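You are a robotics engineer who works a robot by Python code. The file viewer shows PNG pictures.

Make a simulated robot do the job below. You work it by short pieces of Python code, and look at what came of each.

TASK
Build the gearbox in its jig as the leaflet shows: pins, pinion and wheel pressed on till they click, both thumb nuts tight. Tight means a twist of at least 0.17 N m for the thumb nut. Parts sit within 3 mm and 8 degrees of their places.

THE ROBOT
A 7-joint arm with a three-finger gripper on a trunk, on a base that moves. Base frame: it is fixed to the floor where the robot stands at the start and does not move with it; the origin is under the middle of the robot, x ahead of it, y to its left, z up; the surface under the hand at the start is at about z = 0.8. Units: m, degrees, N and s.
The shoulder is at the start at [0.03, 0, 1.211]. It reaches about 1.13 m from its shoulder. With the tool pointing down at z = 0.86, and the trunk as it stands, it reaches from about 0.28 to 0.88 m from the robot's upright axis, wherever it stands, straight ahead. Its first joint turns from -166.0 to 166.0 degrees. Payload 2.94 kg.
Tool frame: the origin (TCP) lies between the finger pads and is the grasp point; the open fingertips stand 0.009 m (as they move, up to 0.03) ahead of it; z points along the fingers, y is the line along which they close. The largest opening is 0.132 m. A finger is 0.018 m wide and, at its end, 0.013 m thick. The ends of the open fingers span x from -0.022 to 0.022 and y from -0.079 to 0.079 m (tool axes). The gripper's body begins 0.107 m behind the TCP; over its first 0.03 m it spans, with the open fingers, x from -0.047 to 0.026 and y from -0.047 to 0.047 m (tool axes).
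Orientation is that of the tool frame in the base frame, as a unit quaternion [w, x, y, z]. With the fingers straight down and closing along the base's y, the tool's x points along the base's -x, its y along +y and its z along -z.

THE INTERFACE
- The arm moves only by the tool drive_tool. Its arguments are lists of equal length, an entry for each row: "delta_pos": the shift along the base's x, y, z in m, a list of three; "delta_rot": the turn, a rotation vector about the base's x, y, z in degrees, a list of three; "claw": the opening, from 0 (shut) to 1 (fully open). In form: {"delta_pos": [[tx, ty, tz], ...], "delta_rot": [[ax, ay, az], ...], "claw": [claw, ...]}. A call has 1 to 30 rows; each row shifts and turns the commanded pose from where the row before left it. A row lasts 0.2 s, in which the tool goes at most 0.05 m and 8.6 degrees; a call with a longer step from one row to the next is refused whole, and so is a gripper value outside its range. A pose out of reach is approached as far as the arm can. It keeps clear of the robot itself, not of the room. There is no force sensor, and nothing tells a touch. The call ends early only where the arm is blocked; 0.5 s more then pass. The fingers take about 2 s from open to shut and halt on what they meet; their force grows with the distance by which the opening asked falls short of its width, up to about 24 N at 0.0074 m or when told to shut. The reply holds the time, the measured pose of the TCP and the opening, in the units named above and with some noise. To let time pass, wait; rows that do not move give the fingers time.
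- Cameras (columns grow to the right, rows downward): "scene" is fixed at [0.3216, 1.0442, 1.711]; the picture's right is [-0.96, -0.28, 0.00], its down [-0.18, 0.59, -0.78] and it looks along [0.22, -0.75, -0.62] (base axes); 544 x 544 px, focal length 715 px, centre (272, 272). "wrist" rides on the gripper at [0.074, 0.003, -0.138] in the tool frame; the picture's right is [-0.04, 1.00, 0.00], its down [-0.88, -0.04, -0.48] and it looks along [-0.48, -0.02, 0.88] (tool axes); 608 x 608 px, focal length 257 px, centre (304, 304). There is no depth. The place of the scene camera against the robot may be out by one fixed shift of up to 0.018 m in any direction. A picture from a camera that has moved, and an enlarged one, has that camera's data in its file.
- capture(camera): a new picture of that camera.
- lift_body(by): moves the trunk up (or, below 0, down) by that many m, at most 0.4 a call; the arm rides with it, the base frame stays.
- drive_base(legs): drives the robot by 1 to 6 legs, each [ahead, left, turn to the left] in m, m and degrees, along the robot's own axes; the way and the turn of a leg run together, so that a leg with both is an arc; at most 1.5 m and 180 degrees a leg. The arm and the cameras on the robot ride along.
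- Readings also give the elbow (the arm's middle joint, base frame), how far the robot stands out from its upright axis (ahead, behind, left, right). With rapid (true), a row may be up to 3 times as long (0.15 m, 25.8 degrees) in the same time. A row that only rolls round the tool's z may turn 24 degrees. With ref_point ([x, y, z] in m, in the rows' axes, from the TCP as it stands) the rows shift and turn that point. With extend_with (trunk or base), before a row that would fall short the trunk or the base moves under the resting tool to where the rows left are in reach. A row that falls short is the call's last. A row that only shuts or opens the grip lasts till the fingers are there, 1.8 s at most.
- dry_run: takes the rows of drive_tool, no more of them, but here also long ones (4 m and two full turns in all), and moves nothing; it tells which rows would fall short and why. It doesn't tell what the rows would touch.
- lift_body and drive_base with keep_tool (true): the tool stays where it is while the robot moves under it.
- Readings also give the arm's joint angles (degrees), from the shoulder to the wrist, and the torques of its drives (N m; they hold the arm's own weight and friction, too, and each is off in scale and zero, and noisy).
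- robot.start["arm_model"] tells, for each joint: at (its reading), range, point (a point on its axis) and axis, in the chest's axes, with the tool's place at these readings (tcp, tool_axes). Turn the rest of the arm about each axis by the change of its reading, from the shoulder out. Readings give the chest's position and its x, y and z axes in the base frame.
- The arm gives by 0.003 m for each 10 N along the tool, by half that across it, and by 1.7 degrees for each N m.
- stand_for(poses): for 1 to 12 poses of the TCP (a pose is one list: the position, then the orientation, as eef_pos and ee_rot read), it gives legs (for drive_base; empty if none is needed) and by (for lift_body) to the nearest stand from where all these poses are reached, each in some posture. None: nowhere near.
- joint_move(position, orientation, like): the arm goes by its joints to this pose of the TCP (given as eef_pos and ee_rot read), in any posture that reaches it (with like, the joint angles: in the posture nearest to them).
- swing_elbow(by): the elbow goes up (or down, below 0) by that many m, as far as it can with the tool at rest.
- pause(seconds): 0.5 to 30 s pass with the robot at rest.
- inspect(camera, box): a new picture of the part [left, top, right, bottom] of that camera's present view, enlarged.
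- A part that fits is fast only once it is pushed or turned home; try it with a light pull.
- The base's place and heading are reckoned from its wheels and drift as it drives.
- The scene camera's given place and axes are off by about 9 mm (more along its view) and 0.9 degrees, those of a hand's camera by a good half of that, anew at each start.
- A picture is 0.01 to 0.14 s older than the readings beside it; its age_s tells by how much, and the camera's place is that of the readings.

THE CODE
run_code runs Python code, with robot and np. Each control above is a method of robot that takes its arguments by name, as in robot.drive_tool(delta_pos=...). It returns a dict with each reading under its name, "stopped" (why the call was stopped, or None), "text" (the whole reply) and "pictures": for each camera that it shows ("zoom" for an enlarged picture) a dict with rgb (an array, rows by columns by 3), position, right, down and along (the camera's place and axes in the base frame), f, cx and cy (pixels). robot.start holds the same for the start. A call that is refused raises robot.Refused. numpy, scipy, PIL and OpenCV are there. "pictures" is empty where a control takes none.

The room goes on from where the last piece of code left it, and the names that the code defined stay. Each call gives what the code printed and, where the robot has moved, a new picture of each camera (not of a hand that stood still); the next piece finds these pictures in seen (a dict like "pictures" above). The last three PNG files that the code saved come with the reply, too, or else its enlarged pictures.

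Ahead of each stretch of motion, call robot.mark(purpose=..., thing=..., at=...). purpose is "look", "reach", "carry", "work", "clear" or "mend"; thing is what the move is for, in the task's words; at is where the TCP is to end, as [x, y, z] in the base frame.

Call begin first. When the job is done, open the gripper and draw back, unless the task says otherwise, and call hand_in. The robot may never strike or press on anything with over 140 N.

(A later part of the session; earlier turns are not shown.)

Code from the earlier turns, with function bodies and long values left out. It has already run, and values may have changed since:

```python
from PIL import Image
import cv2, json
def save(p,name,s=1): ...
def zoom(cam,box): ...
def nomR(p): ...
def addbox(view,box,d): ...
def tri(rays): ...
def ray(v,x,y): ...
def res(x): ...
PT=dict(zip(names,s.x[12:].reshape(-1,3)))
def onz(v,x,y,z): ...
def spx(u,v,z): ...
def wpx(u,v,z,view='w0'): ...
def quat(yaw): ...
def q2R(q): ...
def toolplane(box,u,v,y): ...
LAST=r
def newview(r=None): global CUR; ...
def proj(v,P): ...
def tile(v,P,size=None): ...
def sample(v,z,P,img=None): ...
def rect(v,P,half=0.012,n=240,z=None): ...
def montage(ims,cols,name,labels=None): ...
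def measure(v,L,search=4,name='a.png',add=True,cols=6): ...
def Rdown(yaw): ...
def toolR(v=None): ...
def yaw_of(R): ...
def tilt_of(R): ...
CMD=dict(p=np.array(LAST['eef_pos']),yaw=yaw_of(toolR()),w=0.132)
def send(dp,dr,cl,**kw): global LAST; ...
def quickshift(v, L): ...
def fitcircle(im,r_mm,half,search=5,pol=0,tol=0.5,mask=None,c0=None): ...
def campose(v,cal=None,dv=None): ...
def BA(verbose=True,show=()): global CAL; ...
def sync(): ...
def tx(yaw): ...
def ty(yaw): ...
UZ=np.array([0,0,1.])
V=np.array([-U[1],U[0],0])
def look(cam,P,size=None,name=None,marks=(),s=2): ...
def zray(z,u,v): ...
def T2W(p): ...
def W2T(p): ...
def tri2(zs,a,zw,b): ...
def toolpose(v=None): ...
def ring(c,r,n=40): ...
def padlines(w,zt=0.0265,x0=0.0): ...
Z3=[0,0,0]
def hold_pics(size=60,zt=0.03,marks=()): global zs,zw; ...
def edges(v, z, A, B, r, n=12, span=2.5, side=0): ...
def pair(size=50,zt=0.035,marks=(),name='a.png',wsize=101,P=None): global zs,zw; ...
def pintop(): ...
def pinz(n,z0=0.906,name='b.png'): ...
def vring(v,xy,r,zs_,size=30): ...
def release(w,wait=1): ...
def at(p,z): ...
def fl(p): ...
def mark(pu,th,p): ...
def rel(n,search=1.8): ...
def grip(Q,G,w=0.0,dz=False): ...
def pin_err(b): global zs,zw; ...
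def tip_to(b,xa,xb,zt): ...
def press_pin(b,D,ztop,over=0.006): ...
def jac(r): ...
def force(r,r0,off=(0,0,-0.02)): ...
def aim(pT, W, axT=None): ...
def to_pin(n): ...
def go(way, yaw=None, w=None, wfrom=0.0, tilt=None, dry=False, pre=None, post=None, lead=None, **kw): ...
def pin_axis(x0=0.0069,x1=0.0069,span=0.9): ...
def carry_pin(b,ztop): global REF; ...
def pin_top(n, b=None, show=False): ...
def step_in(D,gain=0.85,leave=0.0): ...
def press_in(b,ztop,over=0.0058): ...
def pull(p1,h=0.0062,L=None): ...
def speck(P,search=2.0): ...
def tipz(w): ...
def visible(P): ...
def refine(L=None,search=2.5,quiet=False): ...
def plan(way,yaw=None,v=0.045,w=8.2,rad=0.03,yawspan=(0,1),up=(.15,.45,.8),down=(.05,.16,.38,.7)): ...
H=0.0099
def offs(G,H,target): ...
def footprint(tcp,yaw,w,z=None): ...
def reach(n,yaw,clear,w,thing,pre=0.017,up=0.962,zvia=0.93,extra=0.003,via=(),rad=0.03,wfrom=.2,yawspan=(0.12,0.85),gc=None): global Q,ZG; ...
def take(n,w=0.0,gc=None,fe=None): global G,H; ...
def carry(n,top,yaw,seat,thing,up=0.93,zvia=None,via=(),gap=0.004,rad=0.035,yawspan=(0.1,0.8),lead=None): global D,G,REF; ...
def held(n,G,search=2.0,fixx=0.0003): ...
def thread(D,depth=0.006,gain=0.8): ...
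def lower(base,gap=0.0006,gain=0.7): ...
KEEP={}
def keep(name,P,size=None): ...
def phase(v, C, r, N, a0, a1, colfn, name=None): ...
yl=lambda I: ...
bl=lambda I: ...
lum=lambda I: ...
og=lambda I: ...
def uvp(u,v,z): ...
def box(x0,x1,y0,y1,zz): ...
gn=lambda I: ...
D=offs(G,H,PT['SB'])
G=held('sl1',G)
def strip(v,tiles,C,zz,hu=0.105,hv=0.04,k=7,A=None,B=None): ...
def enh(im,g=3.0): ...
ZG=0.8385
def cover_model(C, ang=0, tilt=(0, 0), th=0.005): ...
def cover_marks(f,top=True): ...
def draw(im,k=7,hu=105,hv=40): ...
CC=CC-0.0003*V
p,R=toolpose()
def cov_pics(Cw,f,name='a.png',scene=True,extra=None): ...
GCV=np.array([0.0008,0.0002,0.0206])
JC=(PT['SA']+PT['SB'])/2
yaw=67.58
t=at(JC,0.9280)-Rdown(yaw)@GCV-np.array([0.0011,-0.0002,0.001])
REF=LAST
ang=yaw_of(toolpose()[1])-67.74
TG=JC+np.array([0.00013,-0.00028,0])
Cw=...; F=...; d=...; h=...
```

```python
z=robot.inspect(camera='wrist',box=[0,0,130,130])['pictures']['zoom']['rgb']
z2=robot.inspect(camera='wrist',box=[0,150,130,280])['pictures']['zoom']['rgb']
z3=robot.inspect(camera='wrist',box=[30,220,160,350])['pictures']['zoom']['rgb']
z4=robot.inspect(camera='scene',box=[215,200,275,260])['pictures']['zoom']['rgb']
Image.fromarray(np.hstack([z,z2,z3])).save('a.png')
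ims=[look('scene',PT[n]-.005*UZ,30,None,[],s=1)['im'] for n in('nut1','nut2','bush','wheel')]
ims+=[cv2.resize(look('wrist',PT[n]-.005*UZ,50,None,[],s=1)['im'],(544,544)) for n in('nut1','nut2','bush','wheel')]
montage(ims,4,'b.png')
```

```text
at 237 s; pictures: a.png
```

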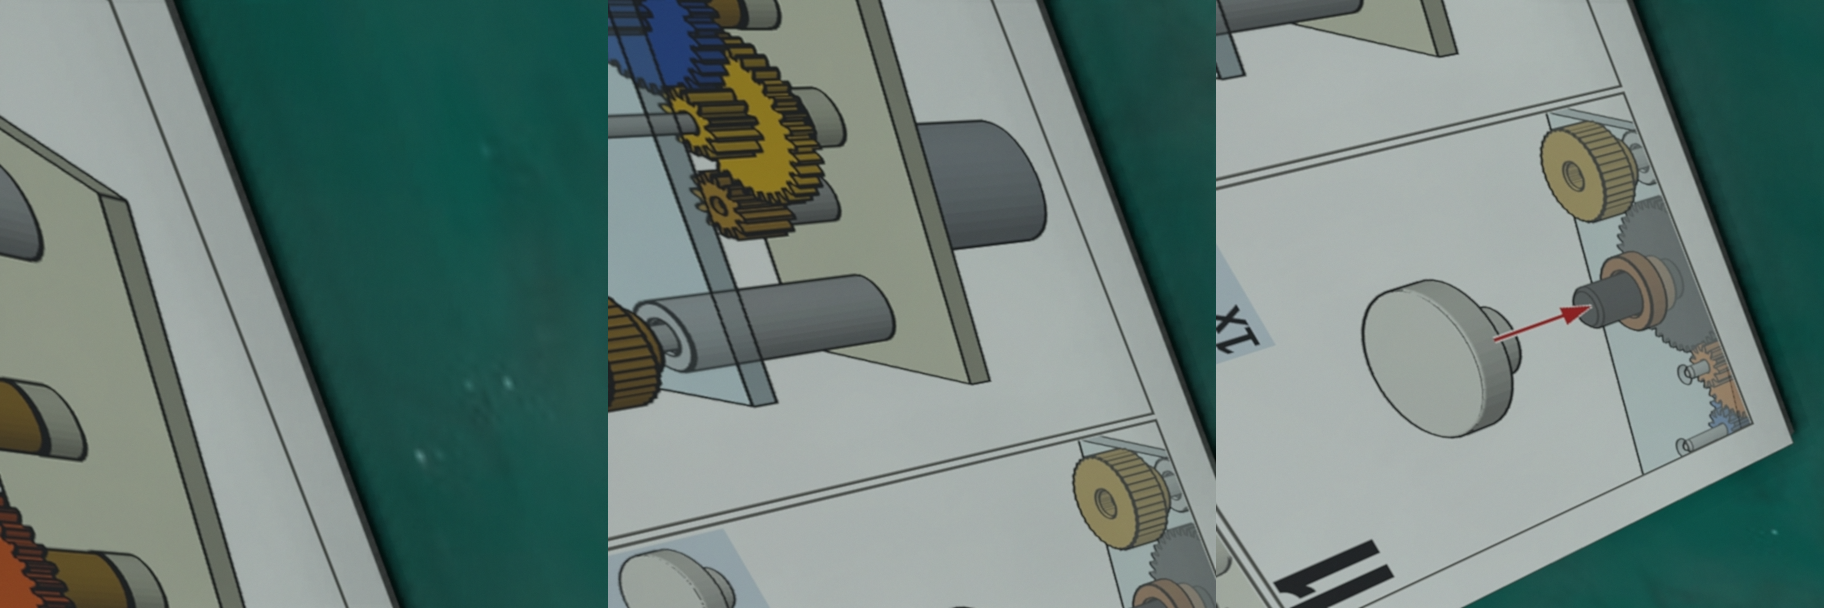

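View /tmp/nonexistent

```text
The path /tmp/nonexistent does not exist. Please provide a valid path.
```

```python
print([i.shape for i in ims])
montage([cv2.resize(i,(400,400)) for i in ims],4,'c.png')
```

```text
[(544, 544, 3), (544, 544, 3), (544, 544, 3), (544, 544, 3), (544, 544, 3), (544, 544, 3), (544, 544, 3), (544, 544, 3)]
at 237 s; pictures: c.png
```

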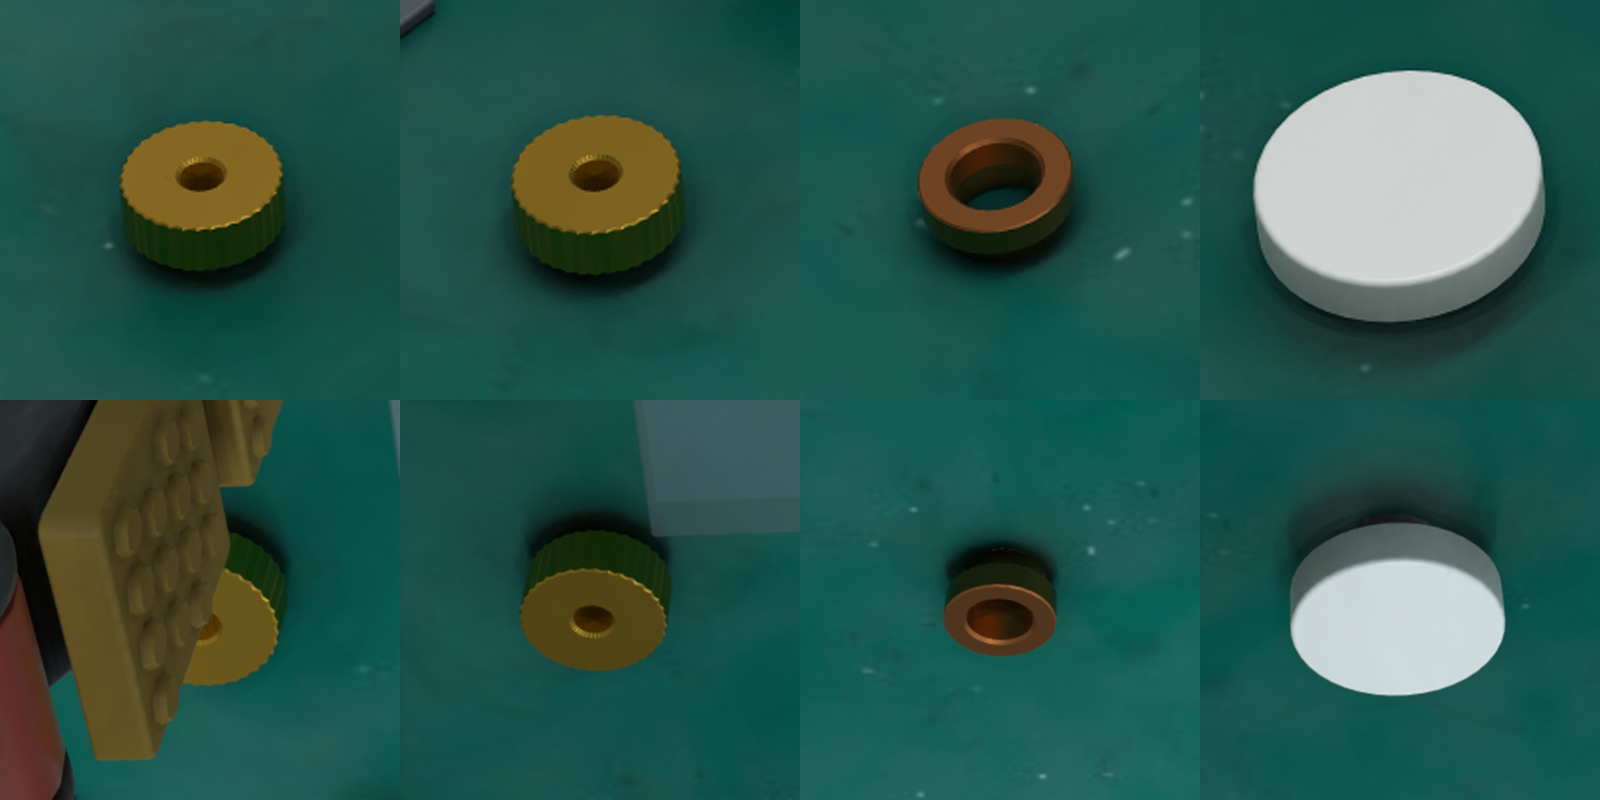

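```python
am=robot.start['arm_model'];print(am if isinstance(am,str) else {k:(v if k!='joints' else [(j['range']) for j in v]) for k,v in am.items()})
print(LAST['text'][:1200])
r=robot.capture(camera='wrist');print([k for k in r])
```

```text
{'at': [1.69, -0.22, 20.87, 108.38, 0.0, 50.83, -1.69], 'range': [[-164.0, 164.0], [-84.0, 118.0], [-26.0, 95.0], [2.0, 147.0], [-164.0, 164.0], [-115.0, 115.0], [-172.0, 172.0]], 'point': [[0.0264, -0.0009, -0.1768], [0.0257, -0.001, 0.0012], [0.0241, -0.0012, 0.2248], [0.1411, -0.0048, 0.4197], [0.27, -0.0086, 0.3693], [0.4886, -0.0149, 0.1933], [0.489, -0.0148, 0.1233]], 'axis': [[0.0035, 0.0009, -1.0], [0.0295, 0.9996, 0.001], [0.0295, 0.9996, 0.001], [0.0295, 0.9996, 0.001], [0.7786, -0.0224, -0.6271], [0.0295, 0.9996, 0.001], [0.0059, 0.0008, -1.0]], 'slides': [False, False, False, False, False, False, False], 'tcp': [0.4902, -0.0147, -0.0747], 'tool_axes': [[-1.0, 0.0, -0.0059], [0.0, 1.0, 0.0008], [0.0059, 0.0008, -1.0]]}
time_s: 236.7
eef_pos: [0.5939, 0.0506, 0.9233]
ee_rot: [0.0, -0.557, 0.83, 0.001]
gripper_width: 0.0555
joint angles: [4.7, 2.1, 44.7, 111.4, 0.4, 21.7, -72.6]
joint torques: [-1.43, -17.81, -19.05, -5.51, 0.21, -0.17, -0.4]
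elbow: [0.3974, 0.0645, 1.5614]
joints allow a turn about the tool's z of: [240.0, -100.0]
trunk travel left (down, up): [-0.275, 0.265]
robot x, y, heading: [0.1691, 0.0789, 0.3]
stands out: [0.478, 0.301, 0.275, 0.27]
chest position: [0.1736, 0.0802, 1.2136]
chest axes: [[1.0, 0.0039, -0.0035], [-0.0039, 1.0, -0.0007], [0.0035, 0.0007, 1.0]]
['stopped', 'text', 'taken', 'pictures']
at 237 s; pictures: none, as the robot has not moved
```

```python
GN=np.array([0.0008,0.0010,0])
reach('nut1',125,0.005,0.037,'thumb nut',pre=0.066,up=0.972,zvia=0.925,extra=0.004,gc=GN,wfrom=.3,yawspan=(0.2,0.8))
z=look('scene',at(JC,0.90),110,'b.png',[],s=1.5)
```

```text
w114 t=241.0 pos [0.7222 0.1451 0.8371] err [-0.2 -1.3 -0.6] yaw 124.93 (-0.07) tilt [-0.23  0.31] w 36.8 tq [-1.65, -28.15, -21.36, -5.71, -0.15, -0.22, -0.09] 
 refined 16/18 [0.7234 0.1472 0.837 ] -cmd [ 1.01  0.87 -0.74] yaw 125.02 [-0.29  0.36]
nut1 in tool [ 0.85  2.06 22.  ]
at 241 s; pictures: scene, wrist, a.png, b.png
```

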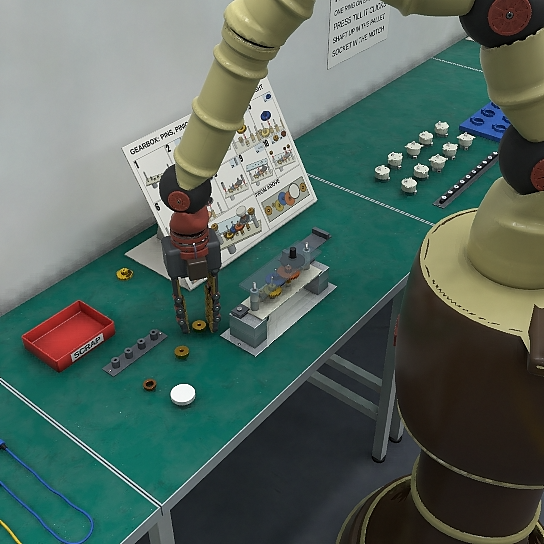

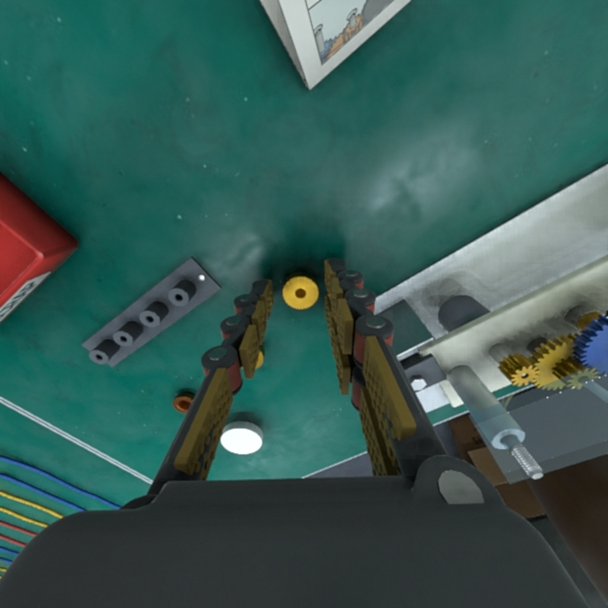

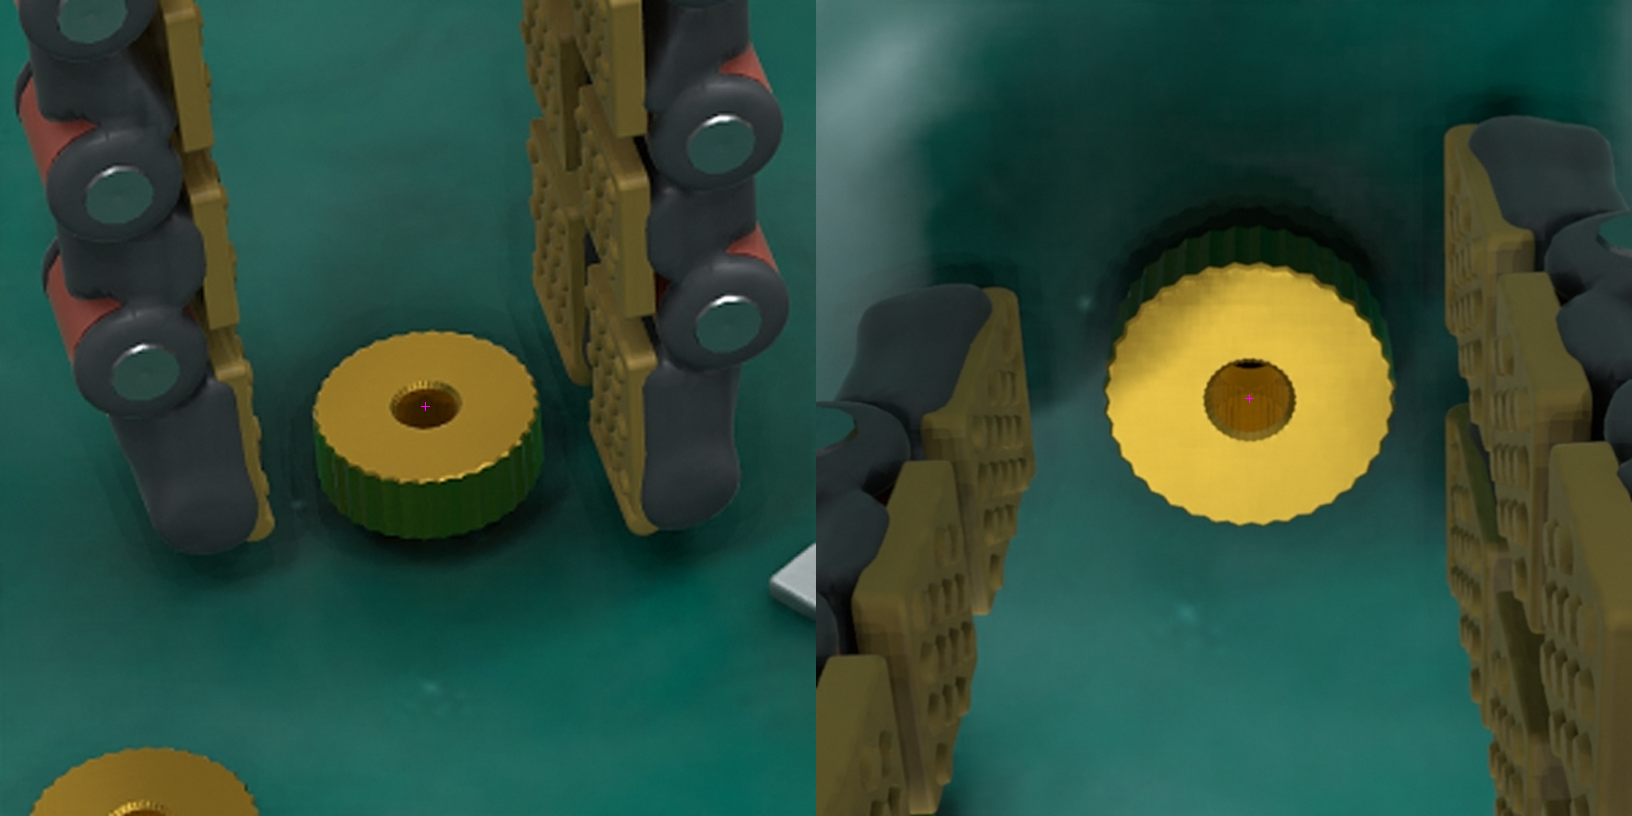

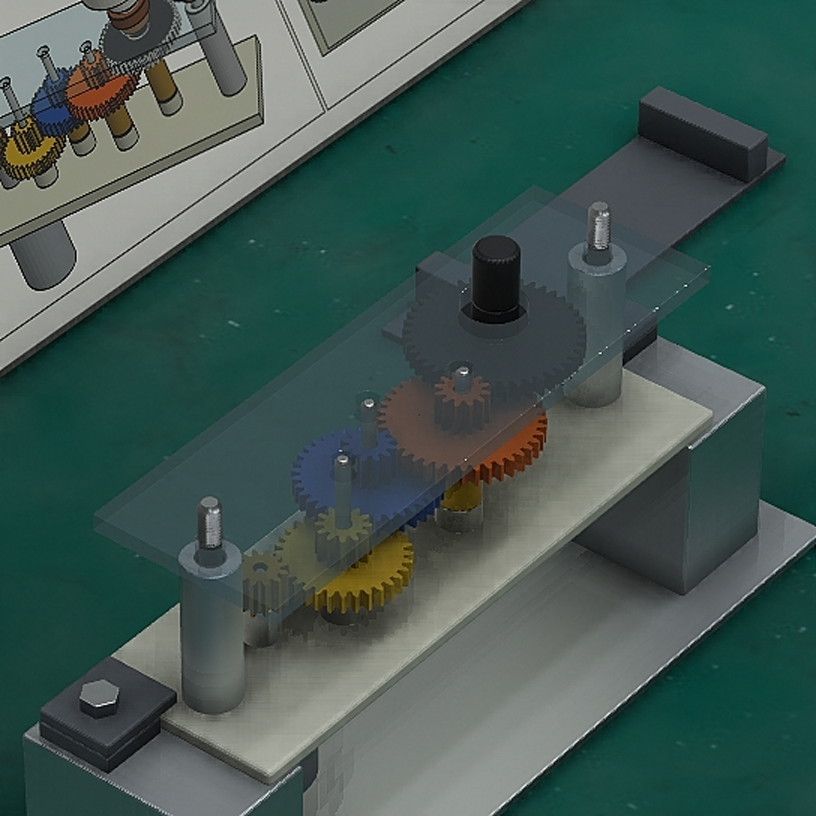

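```python
keep('thr',PT['SA']-.005*UZ,50)
take('nut1',gc=GN,fe=(3.9,1))
Image.fromarray(KEEP[('w114','thr')]['rgb']).save('b.png')
```

```text
corr [-0.8608 -0.6677 -3.2717]
w115 t=242.3 pos [0.7219 0.1436 0.8348] err [ 0.4 -2.1  0.4] yaw 124.98 (-0.02) tilt [-0.21 -0.14] w 24.1 tq [-1.35, -27.32, -21.55, -5.89, -0.07, -0.17, -0.13] 
 refined 16/17 [0.7226 0.1467 0.8344] -cmd [ 1.1   0.99 -0.03] yaw 125.02 [-0.22 -0.09]
nut1 in tool [ 0.8   1.19 19.01] r 3.98 f 1.00
at 242 s; pictures: scene, wrist, c.png, b.png
```

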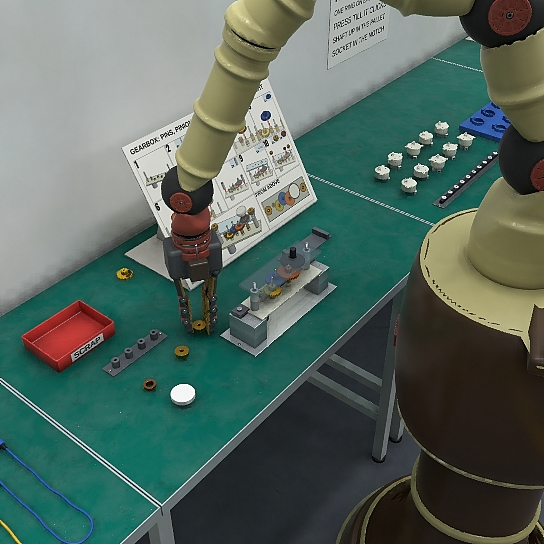

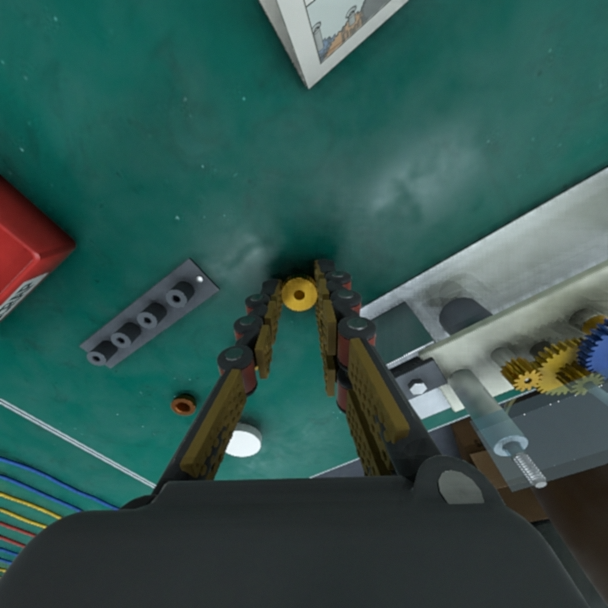

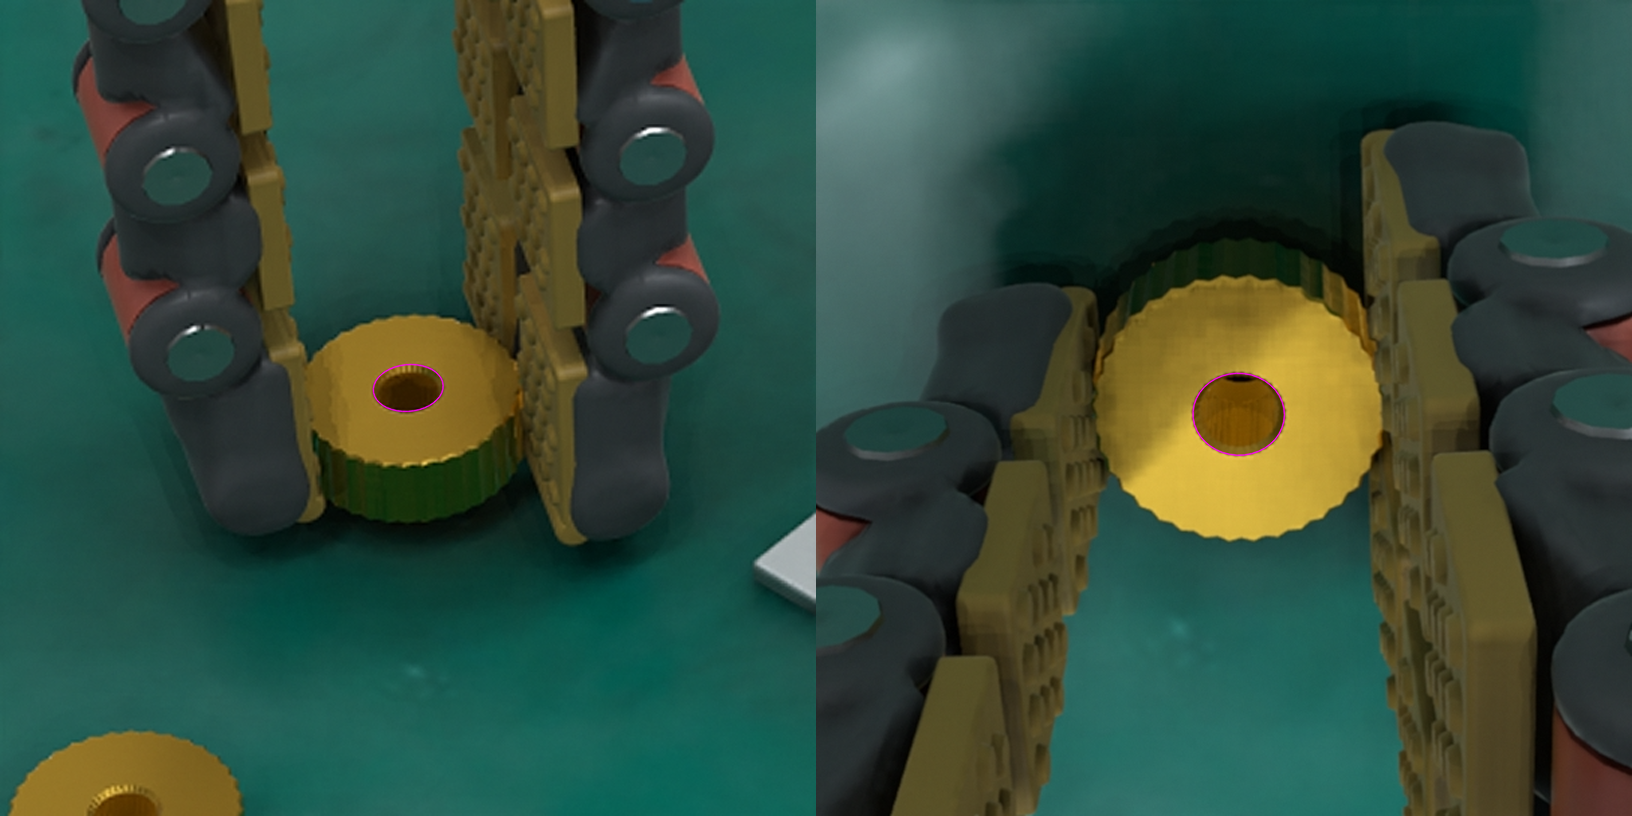

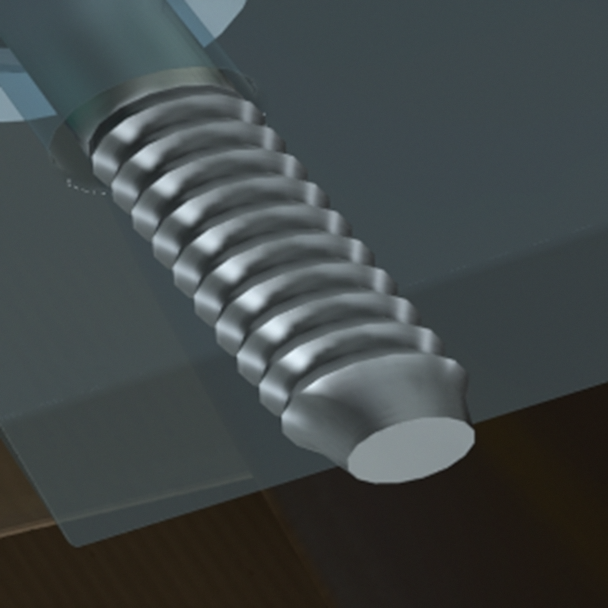

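```python
carry('nut1',PT['SA'],168,0.9071,'thumb nut',up=0.975,zvia=0.978,rad=0.03)
print([l for l in LAST['text'].split('\n') if 'allow' in l])
```

```text
w116 t=245.4 pos [0.6233 0.1204 0.9575] err [ 1.6 -1.9  2.1] yaw 167.81 (-0.19) tilt [0.05 0.3 ] w 24.1 tq [-1.2, -18.61, -20.37, -6.92, -0.09, -0.16, -0.05] 
 refined 18/20 [0.622  0.123  0.9564] -cmd [0.3  0.72 1.  ] yaw 167.77 [0.06 0.26]
nut1 in tool [ 0.8   1.19 19.04] r 3.99 f 0.88
to target [-0.21 -0.73 -4.97]
["joints allow a turn about the tool's z of: [330.0, -10.0]"]
at 245 s; pictures: scene, wrist, a.png
```

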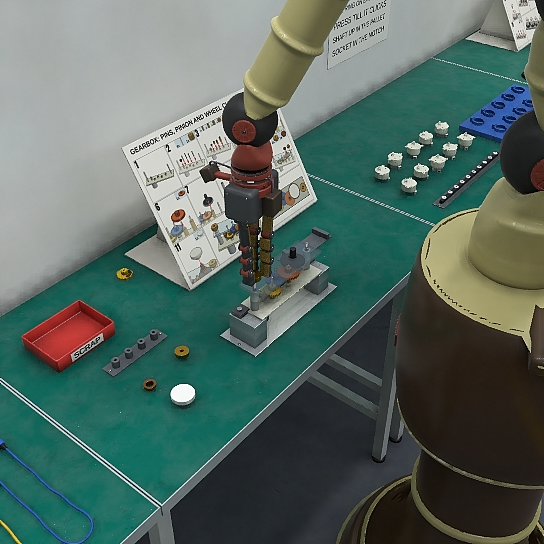

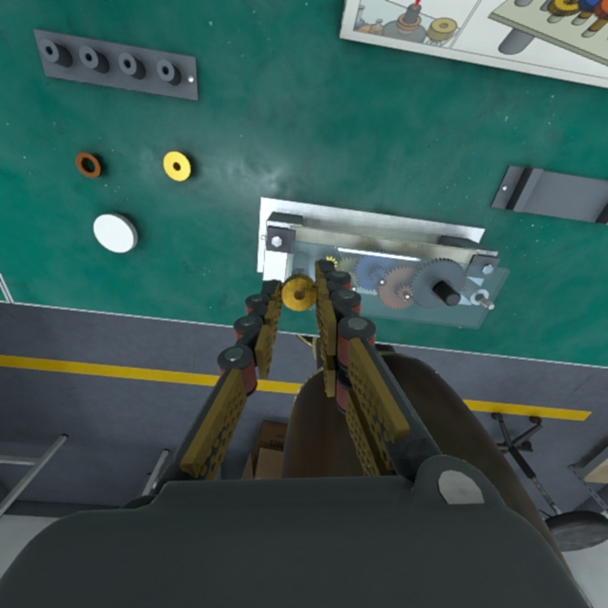

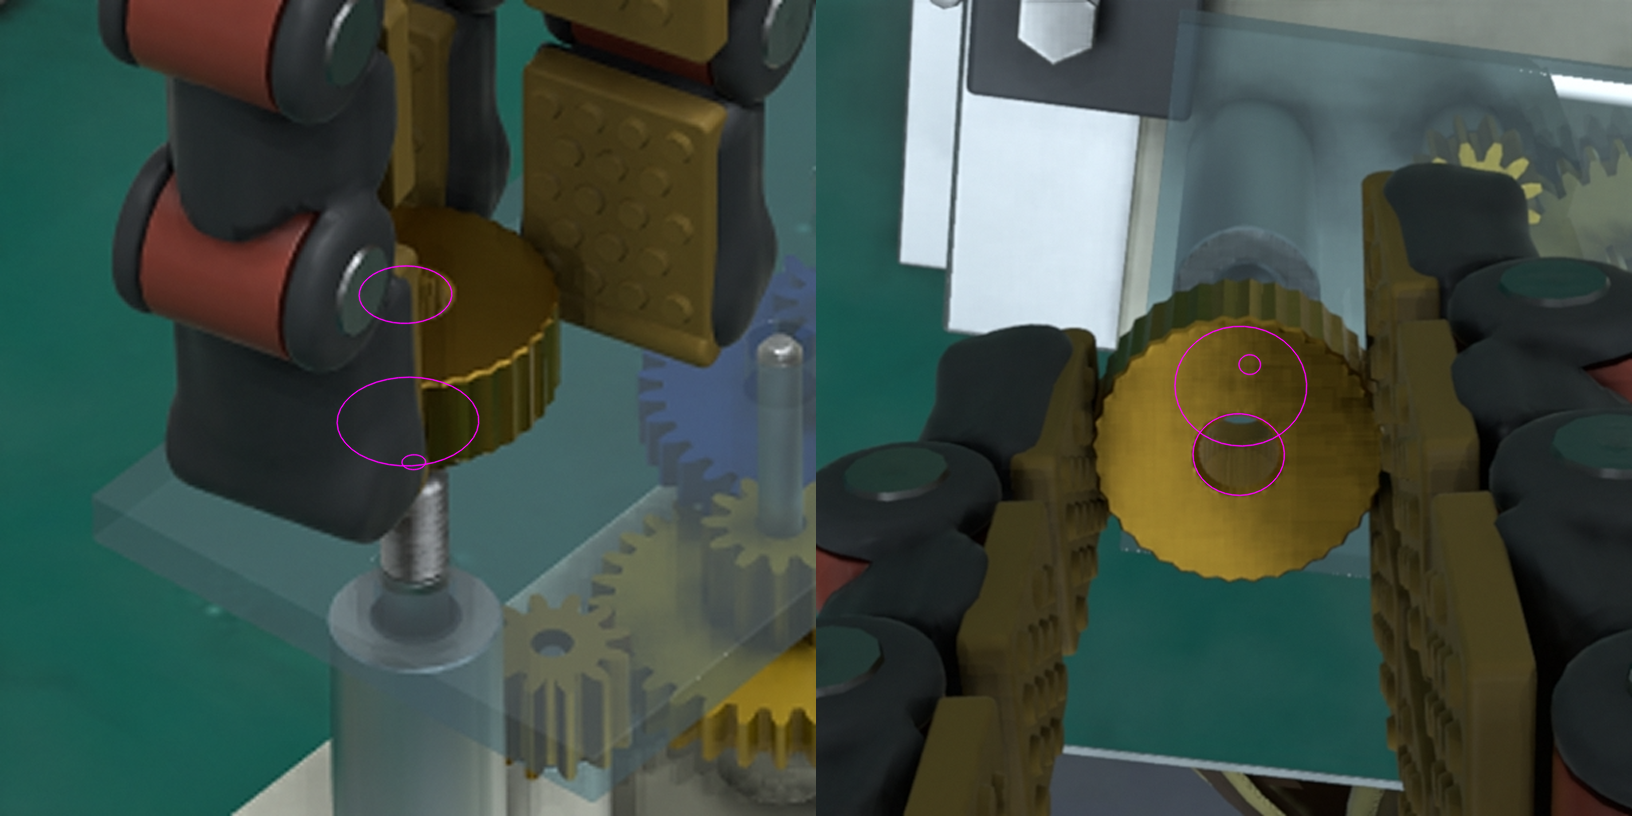

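```python
def nutstate(n,S):
    global G
    G=held(n,G);b=T2W(G)-H*UZ;F=force(LAST,REF)
    print('  bottom over cover %.2f mm'%((b[2]-0.9071)*1e3),'off axis',((b-S)[:2]*1e3).round(2),'F',F,'t7',LAST['joint torques'][6]);return b,F
F=thread(D,depth=0.0045,gain=0.8);b,F=nutstate('nut1',PT['SA'])
pair(40,zt=.03)
```

```text
w117 t=246.5 pos [0.6218 0.1204 0.9448] err [ 0.3 -1.3 -1.1] yaw 167.71 (-0.29) tilt [0.02 0.12] w 24.1 tq [-1.34, -19.3, -19.28, -5.74, -0.14, -0.13, -0.07] 
 refined 17/20 [0.6214 0.1223 0.9465] -cmd [-0.09  0.57  0.58] yaw 167.77 [0.05 0.22]
F [0.6 0.1 1.1]
nut1 in tool [ 0.8   1.2  19.04] r 4.00 f 0.88
  bottom over cover 6.69 mm off axis [-0.33 -0.01] F [0.6 0.1 1.1] t7 -0.07
at 247 s; pictures: scene, wrist, a.png
```

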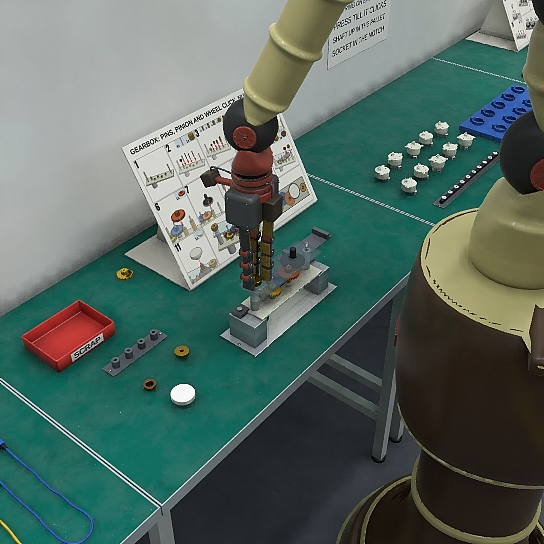

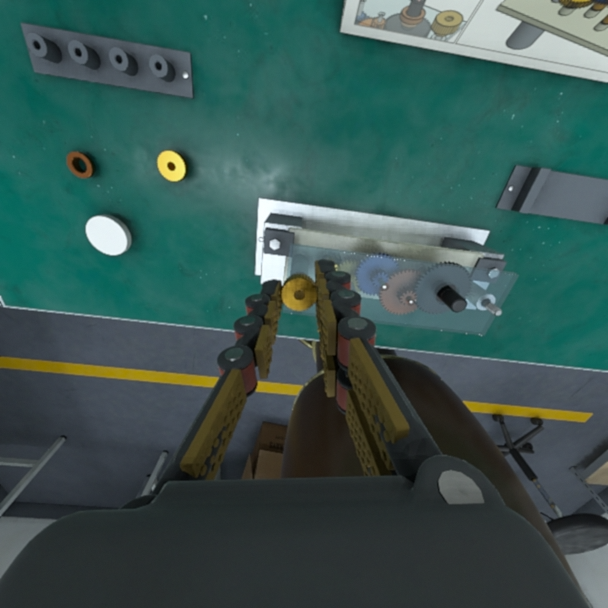

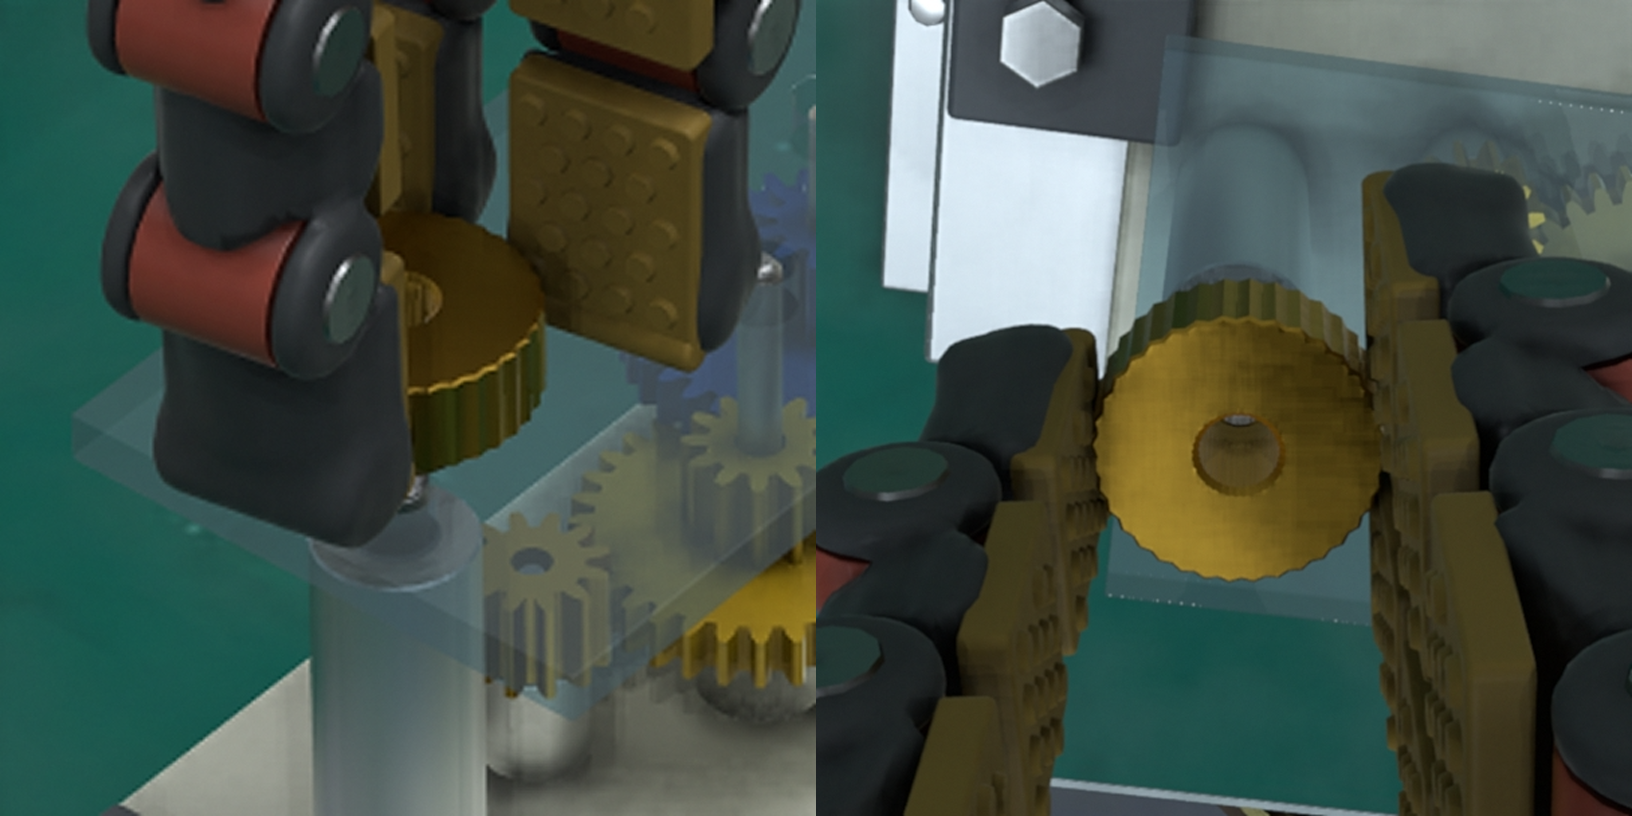

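```python
mark('work','thumb nut',at(CMD['p'],0.9071+G[2]+H))
for i in range(3):
    send([np.array([.0001,0,-.0014])]*2,[Z3]*2,[0]*2);refine();b,F=nutstate('nut1',PT['SA'])
    if F[2]>3: break
pair(40,zt=.03)
```

```text
w118 t=247.1 pos [0.6213 0.1199 0.9446] err [-0.4 -1.8  1.5] yaw 167.68 (-0.32) tilt [-0.01  0.18] w 24.1 tq [-2.13, -17.06, -18.19, -5.73, 0.03, -0.29, -0.16] 
 refined 18/20 [0.6218 0.1222 0.9445] -cmd [0.1  0.5  1.37] yaw 167.73 [0.05 0.25]
nut1 in tool [ 0.8  1.2 19.4] r 3.98 f 0.97
  bottom over cover 4.31 mm off axis [ 0.04 -0.08] F [-0.1 -1.6  5.2] t7 -0.16
at 247 s; pictures: scene, wrist, a.png
```

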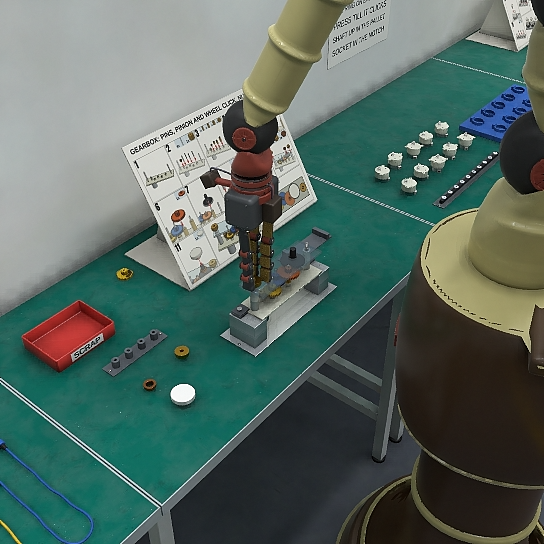

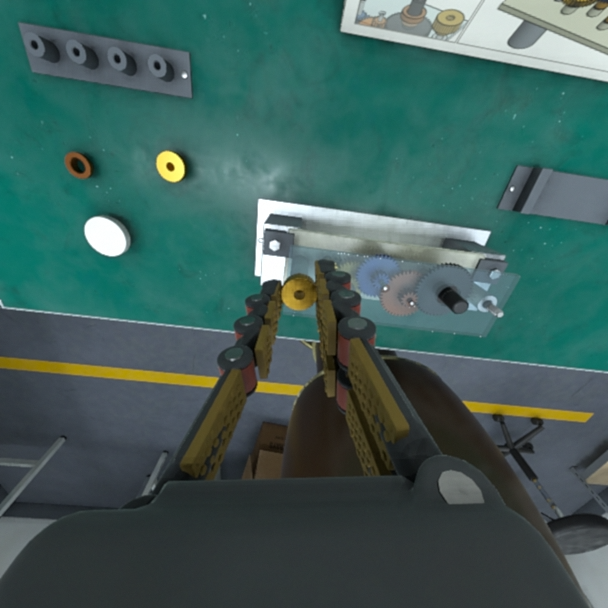

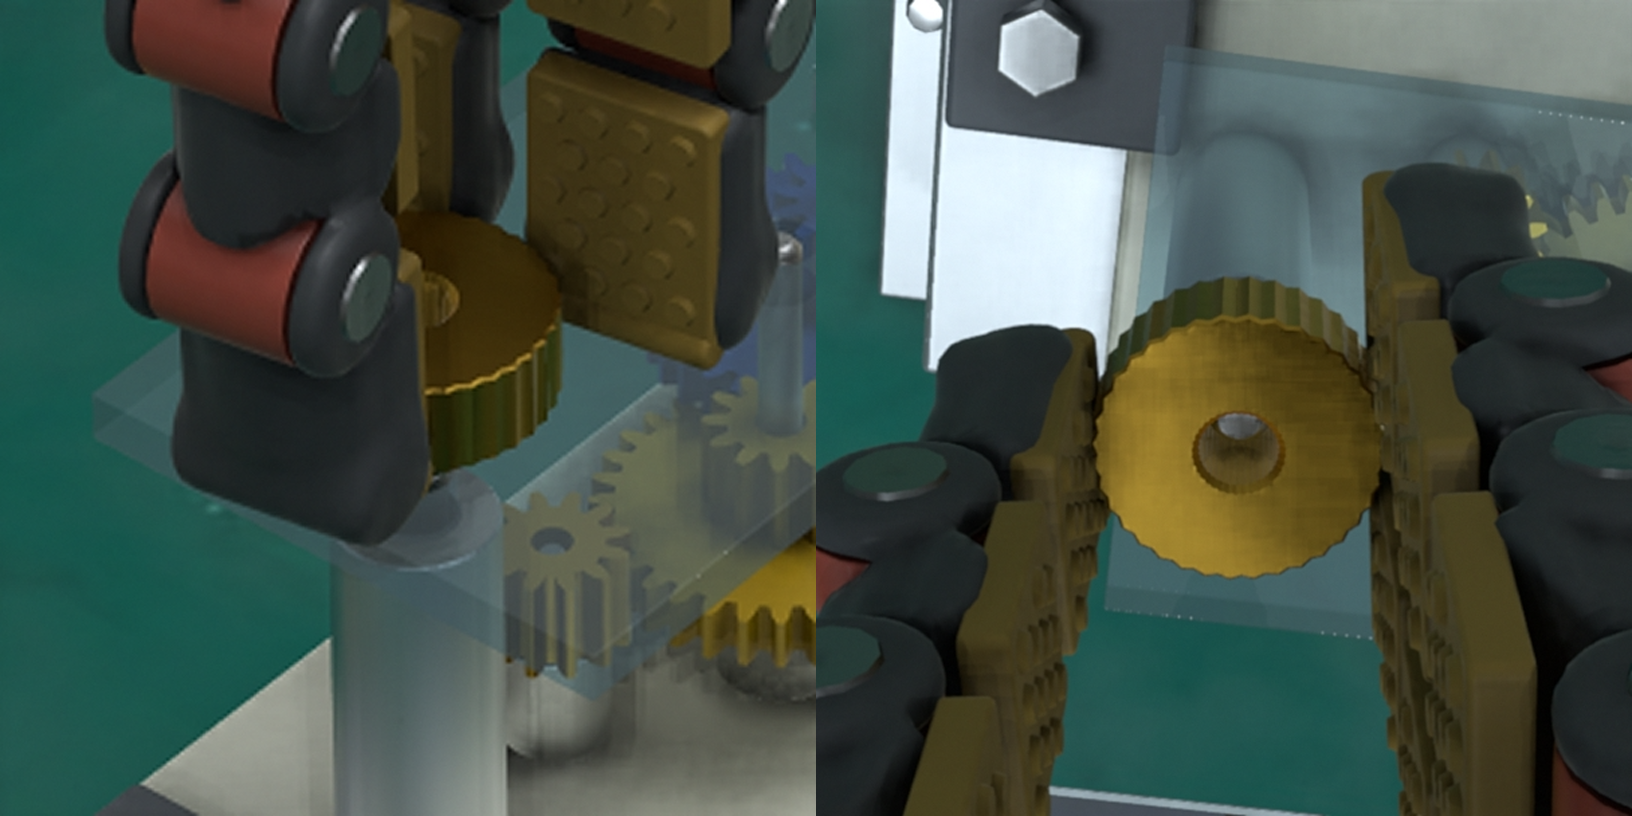

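```python
def rollrows(a,mx=23.5):
    n=1
    while True:
        sp=np.array([min((.4,.8)[i] if i<2 else 1,(.3,.7)[n-1-i] if n-1-i<2 else 1) for i in range(n)])
        if sp.sum()*mx>=abs(a): return sp/sp.sum()*a
        n+=1
def turn(a,dz=0.0,w=0.0,mx=23.5):
    r=rollrows(a,mx)
    return send([UZ*dz*x/a for x in r],[UZ*x for x in r],[w]*len(r))
turn(-160);refine();b,F=nutstate('nut1',PT['SA'])
pair(40,zt=.03)
```

```text
w119 t=249.3 pos [0.6221 0.1184 0.9438] err [ 0.4 -3.3  0.7] yaw 7.96 (-0.04) tilt [-0.04  0.14] w 24.1 tq [-2.82, -18.78, -19.04, -6.07, 0.03, -0.35, -0.1] 
 refined 19/21 [0.6233 0.1199 0.944 ] -cmd [ 1.64 -1.84  0.88] yaw 7.91 [0.01 0.15]
nut1 in tool [ 0.8   1.14 19.01] r 3.87 f 0.71
  bottom over cover 4.22 mm off axis [ 0.14 -0.08] F [-0.  -2.4  2.6] t7 -0.1
at 249 s; pictures: scene, wrist, a.png
```

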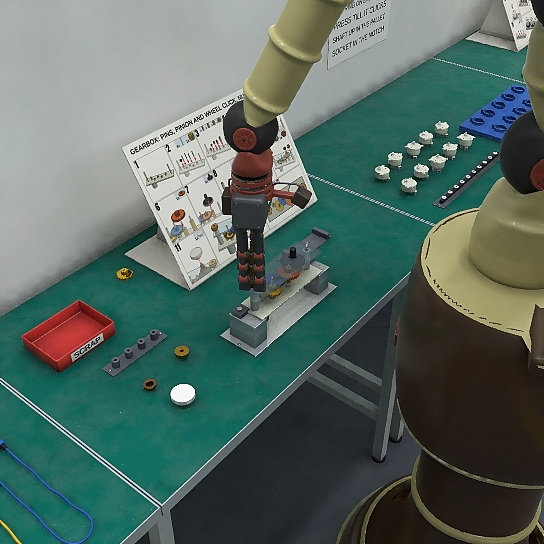

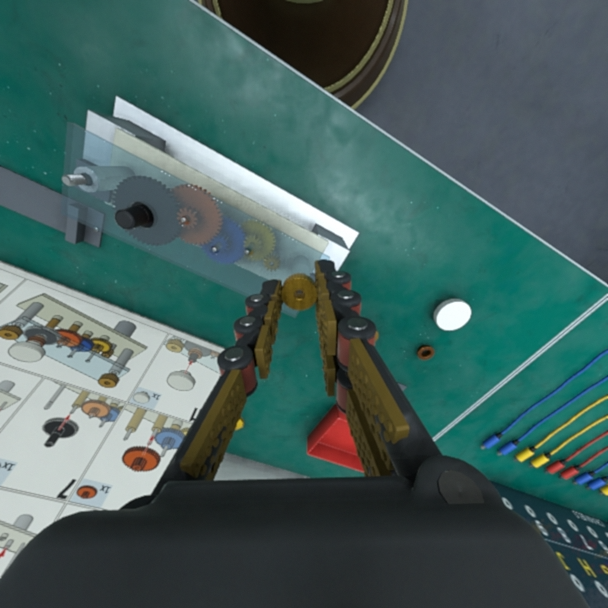

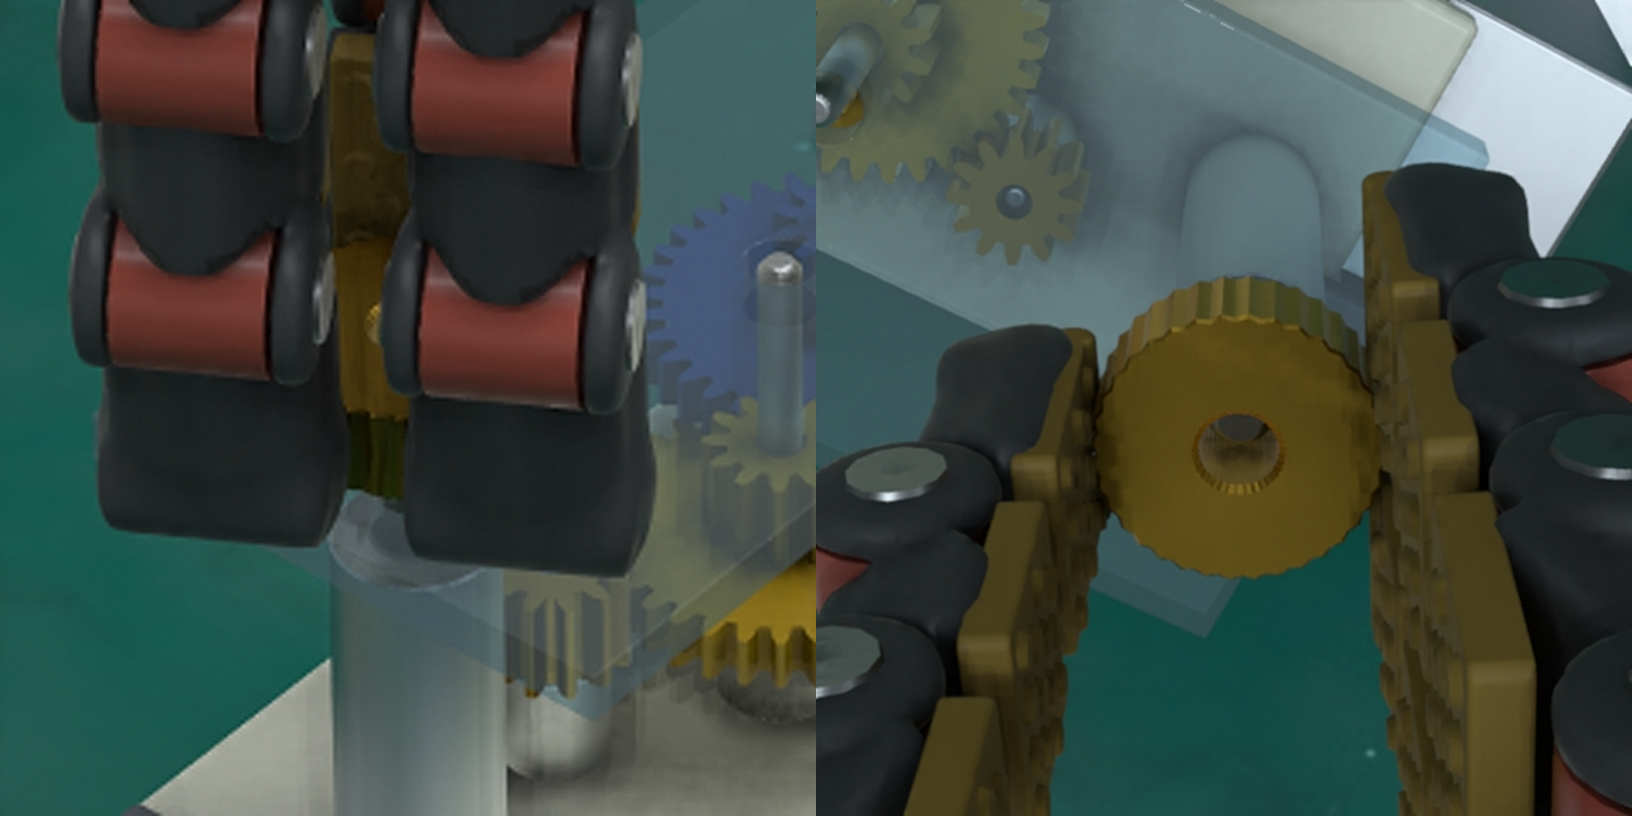

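```python
def turn(a,d=Z3,w=0.0,mx=23.5):
    r=rollrows(a,mx)
    return send([np.array(d)*x/a for x in r],[UZ*x for x in r],[w]*len(r))
try:
    turn(-166,[0,-0.0003,-0.0005])
except robot.Refused as e:
    print('refused',e);turn(-166)
refine();b,F=nutstate('nut1',PT['SA'])
pair(40,zt=.03);print([l for l in LAST['text'].split('\n') if 'allow' in l])
```

```text
w120 t=251.4 pos [0.6218 0.1199 0.9433] err [ 0.1 -1.5  0.7] yaw -158.17 (-0.17) tilt [0.17 0.31] w 24.1 tq [-0.84, -18.94, -19.71, -6.38, -0.4, -0.77, -0.14] 
 refined 16/19 [0.6212 0.1217 0.9435] -cmd [-0.54  0.21  0.87] yaw -158.07 [0.08 0.23]
nut1 in tool [ 0.8   1.18 19.37] r 3.97 f 1.00
  bottom over cover 3.34 mm off axis [ 0.06 -0.11] F [-1.6  1.5  3.3] t7 -0.14
["joints allow a turn about the tool's z of: [0.0, -330.0]"]
at 251 s; pictures: scene, wrist, a.png
```

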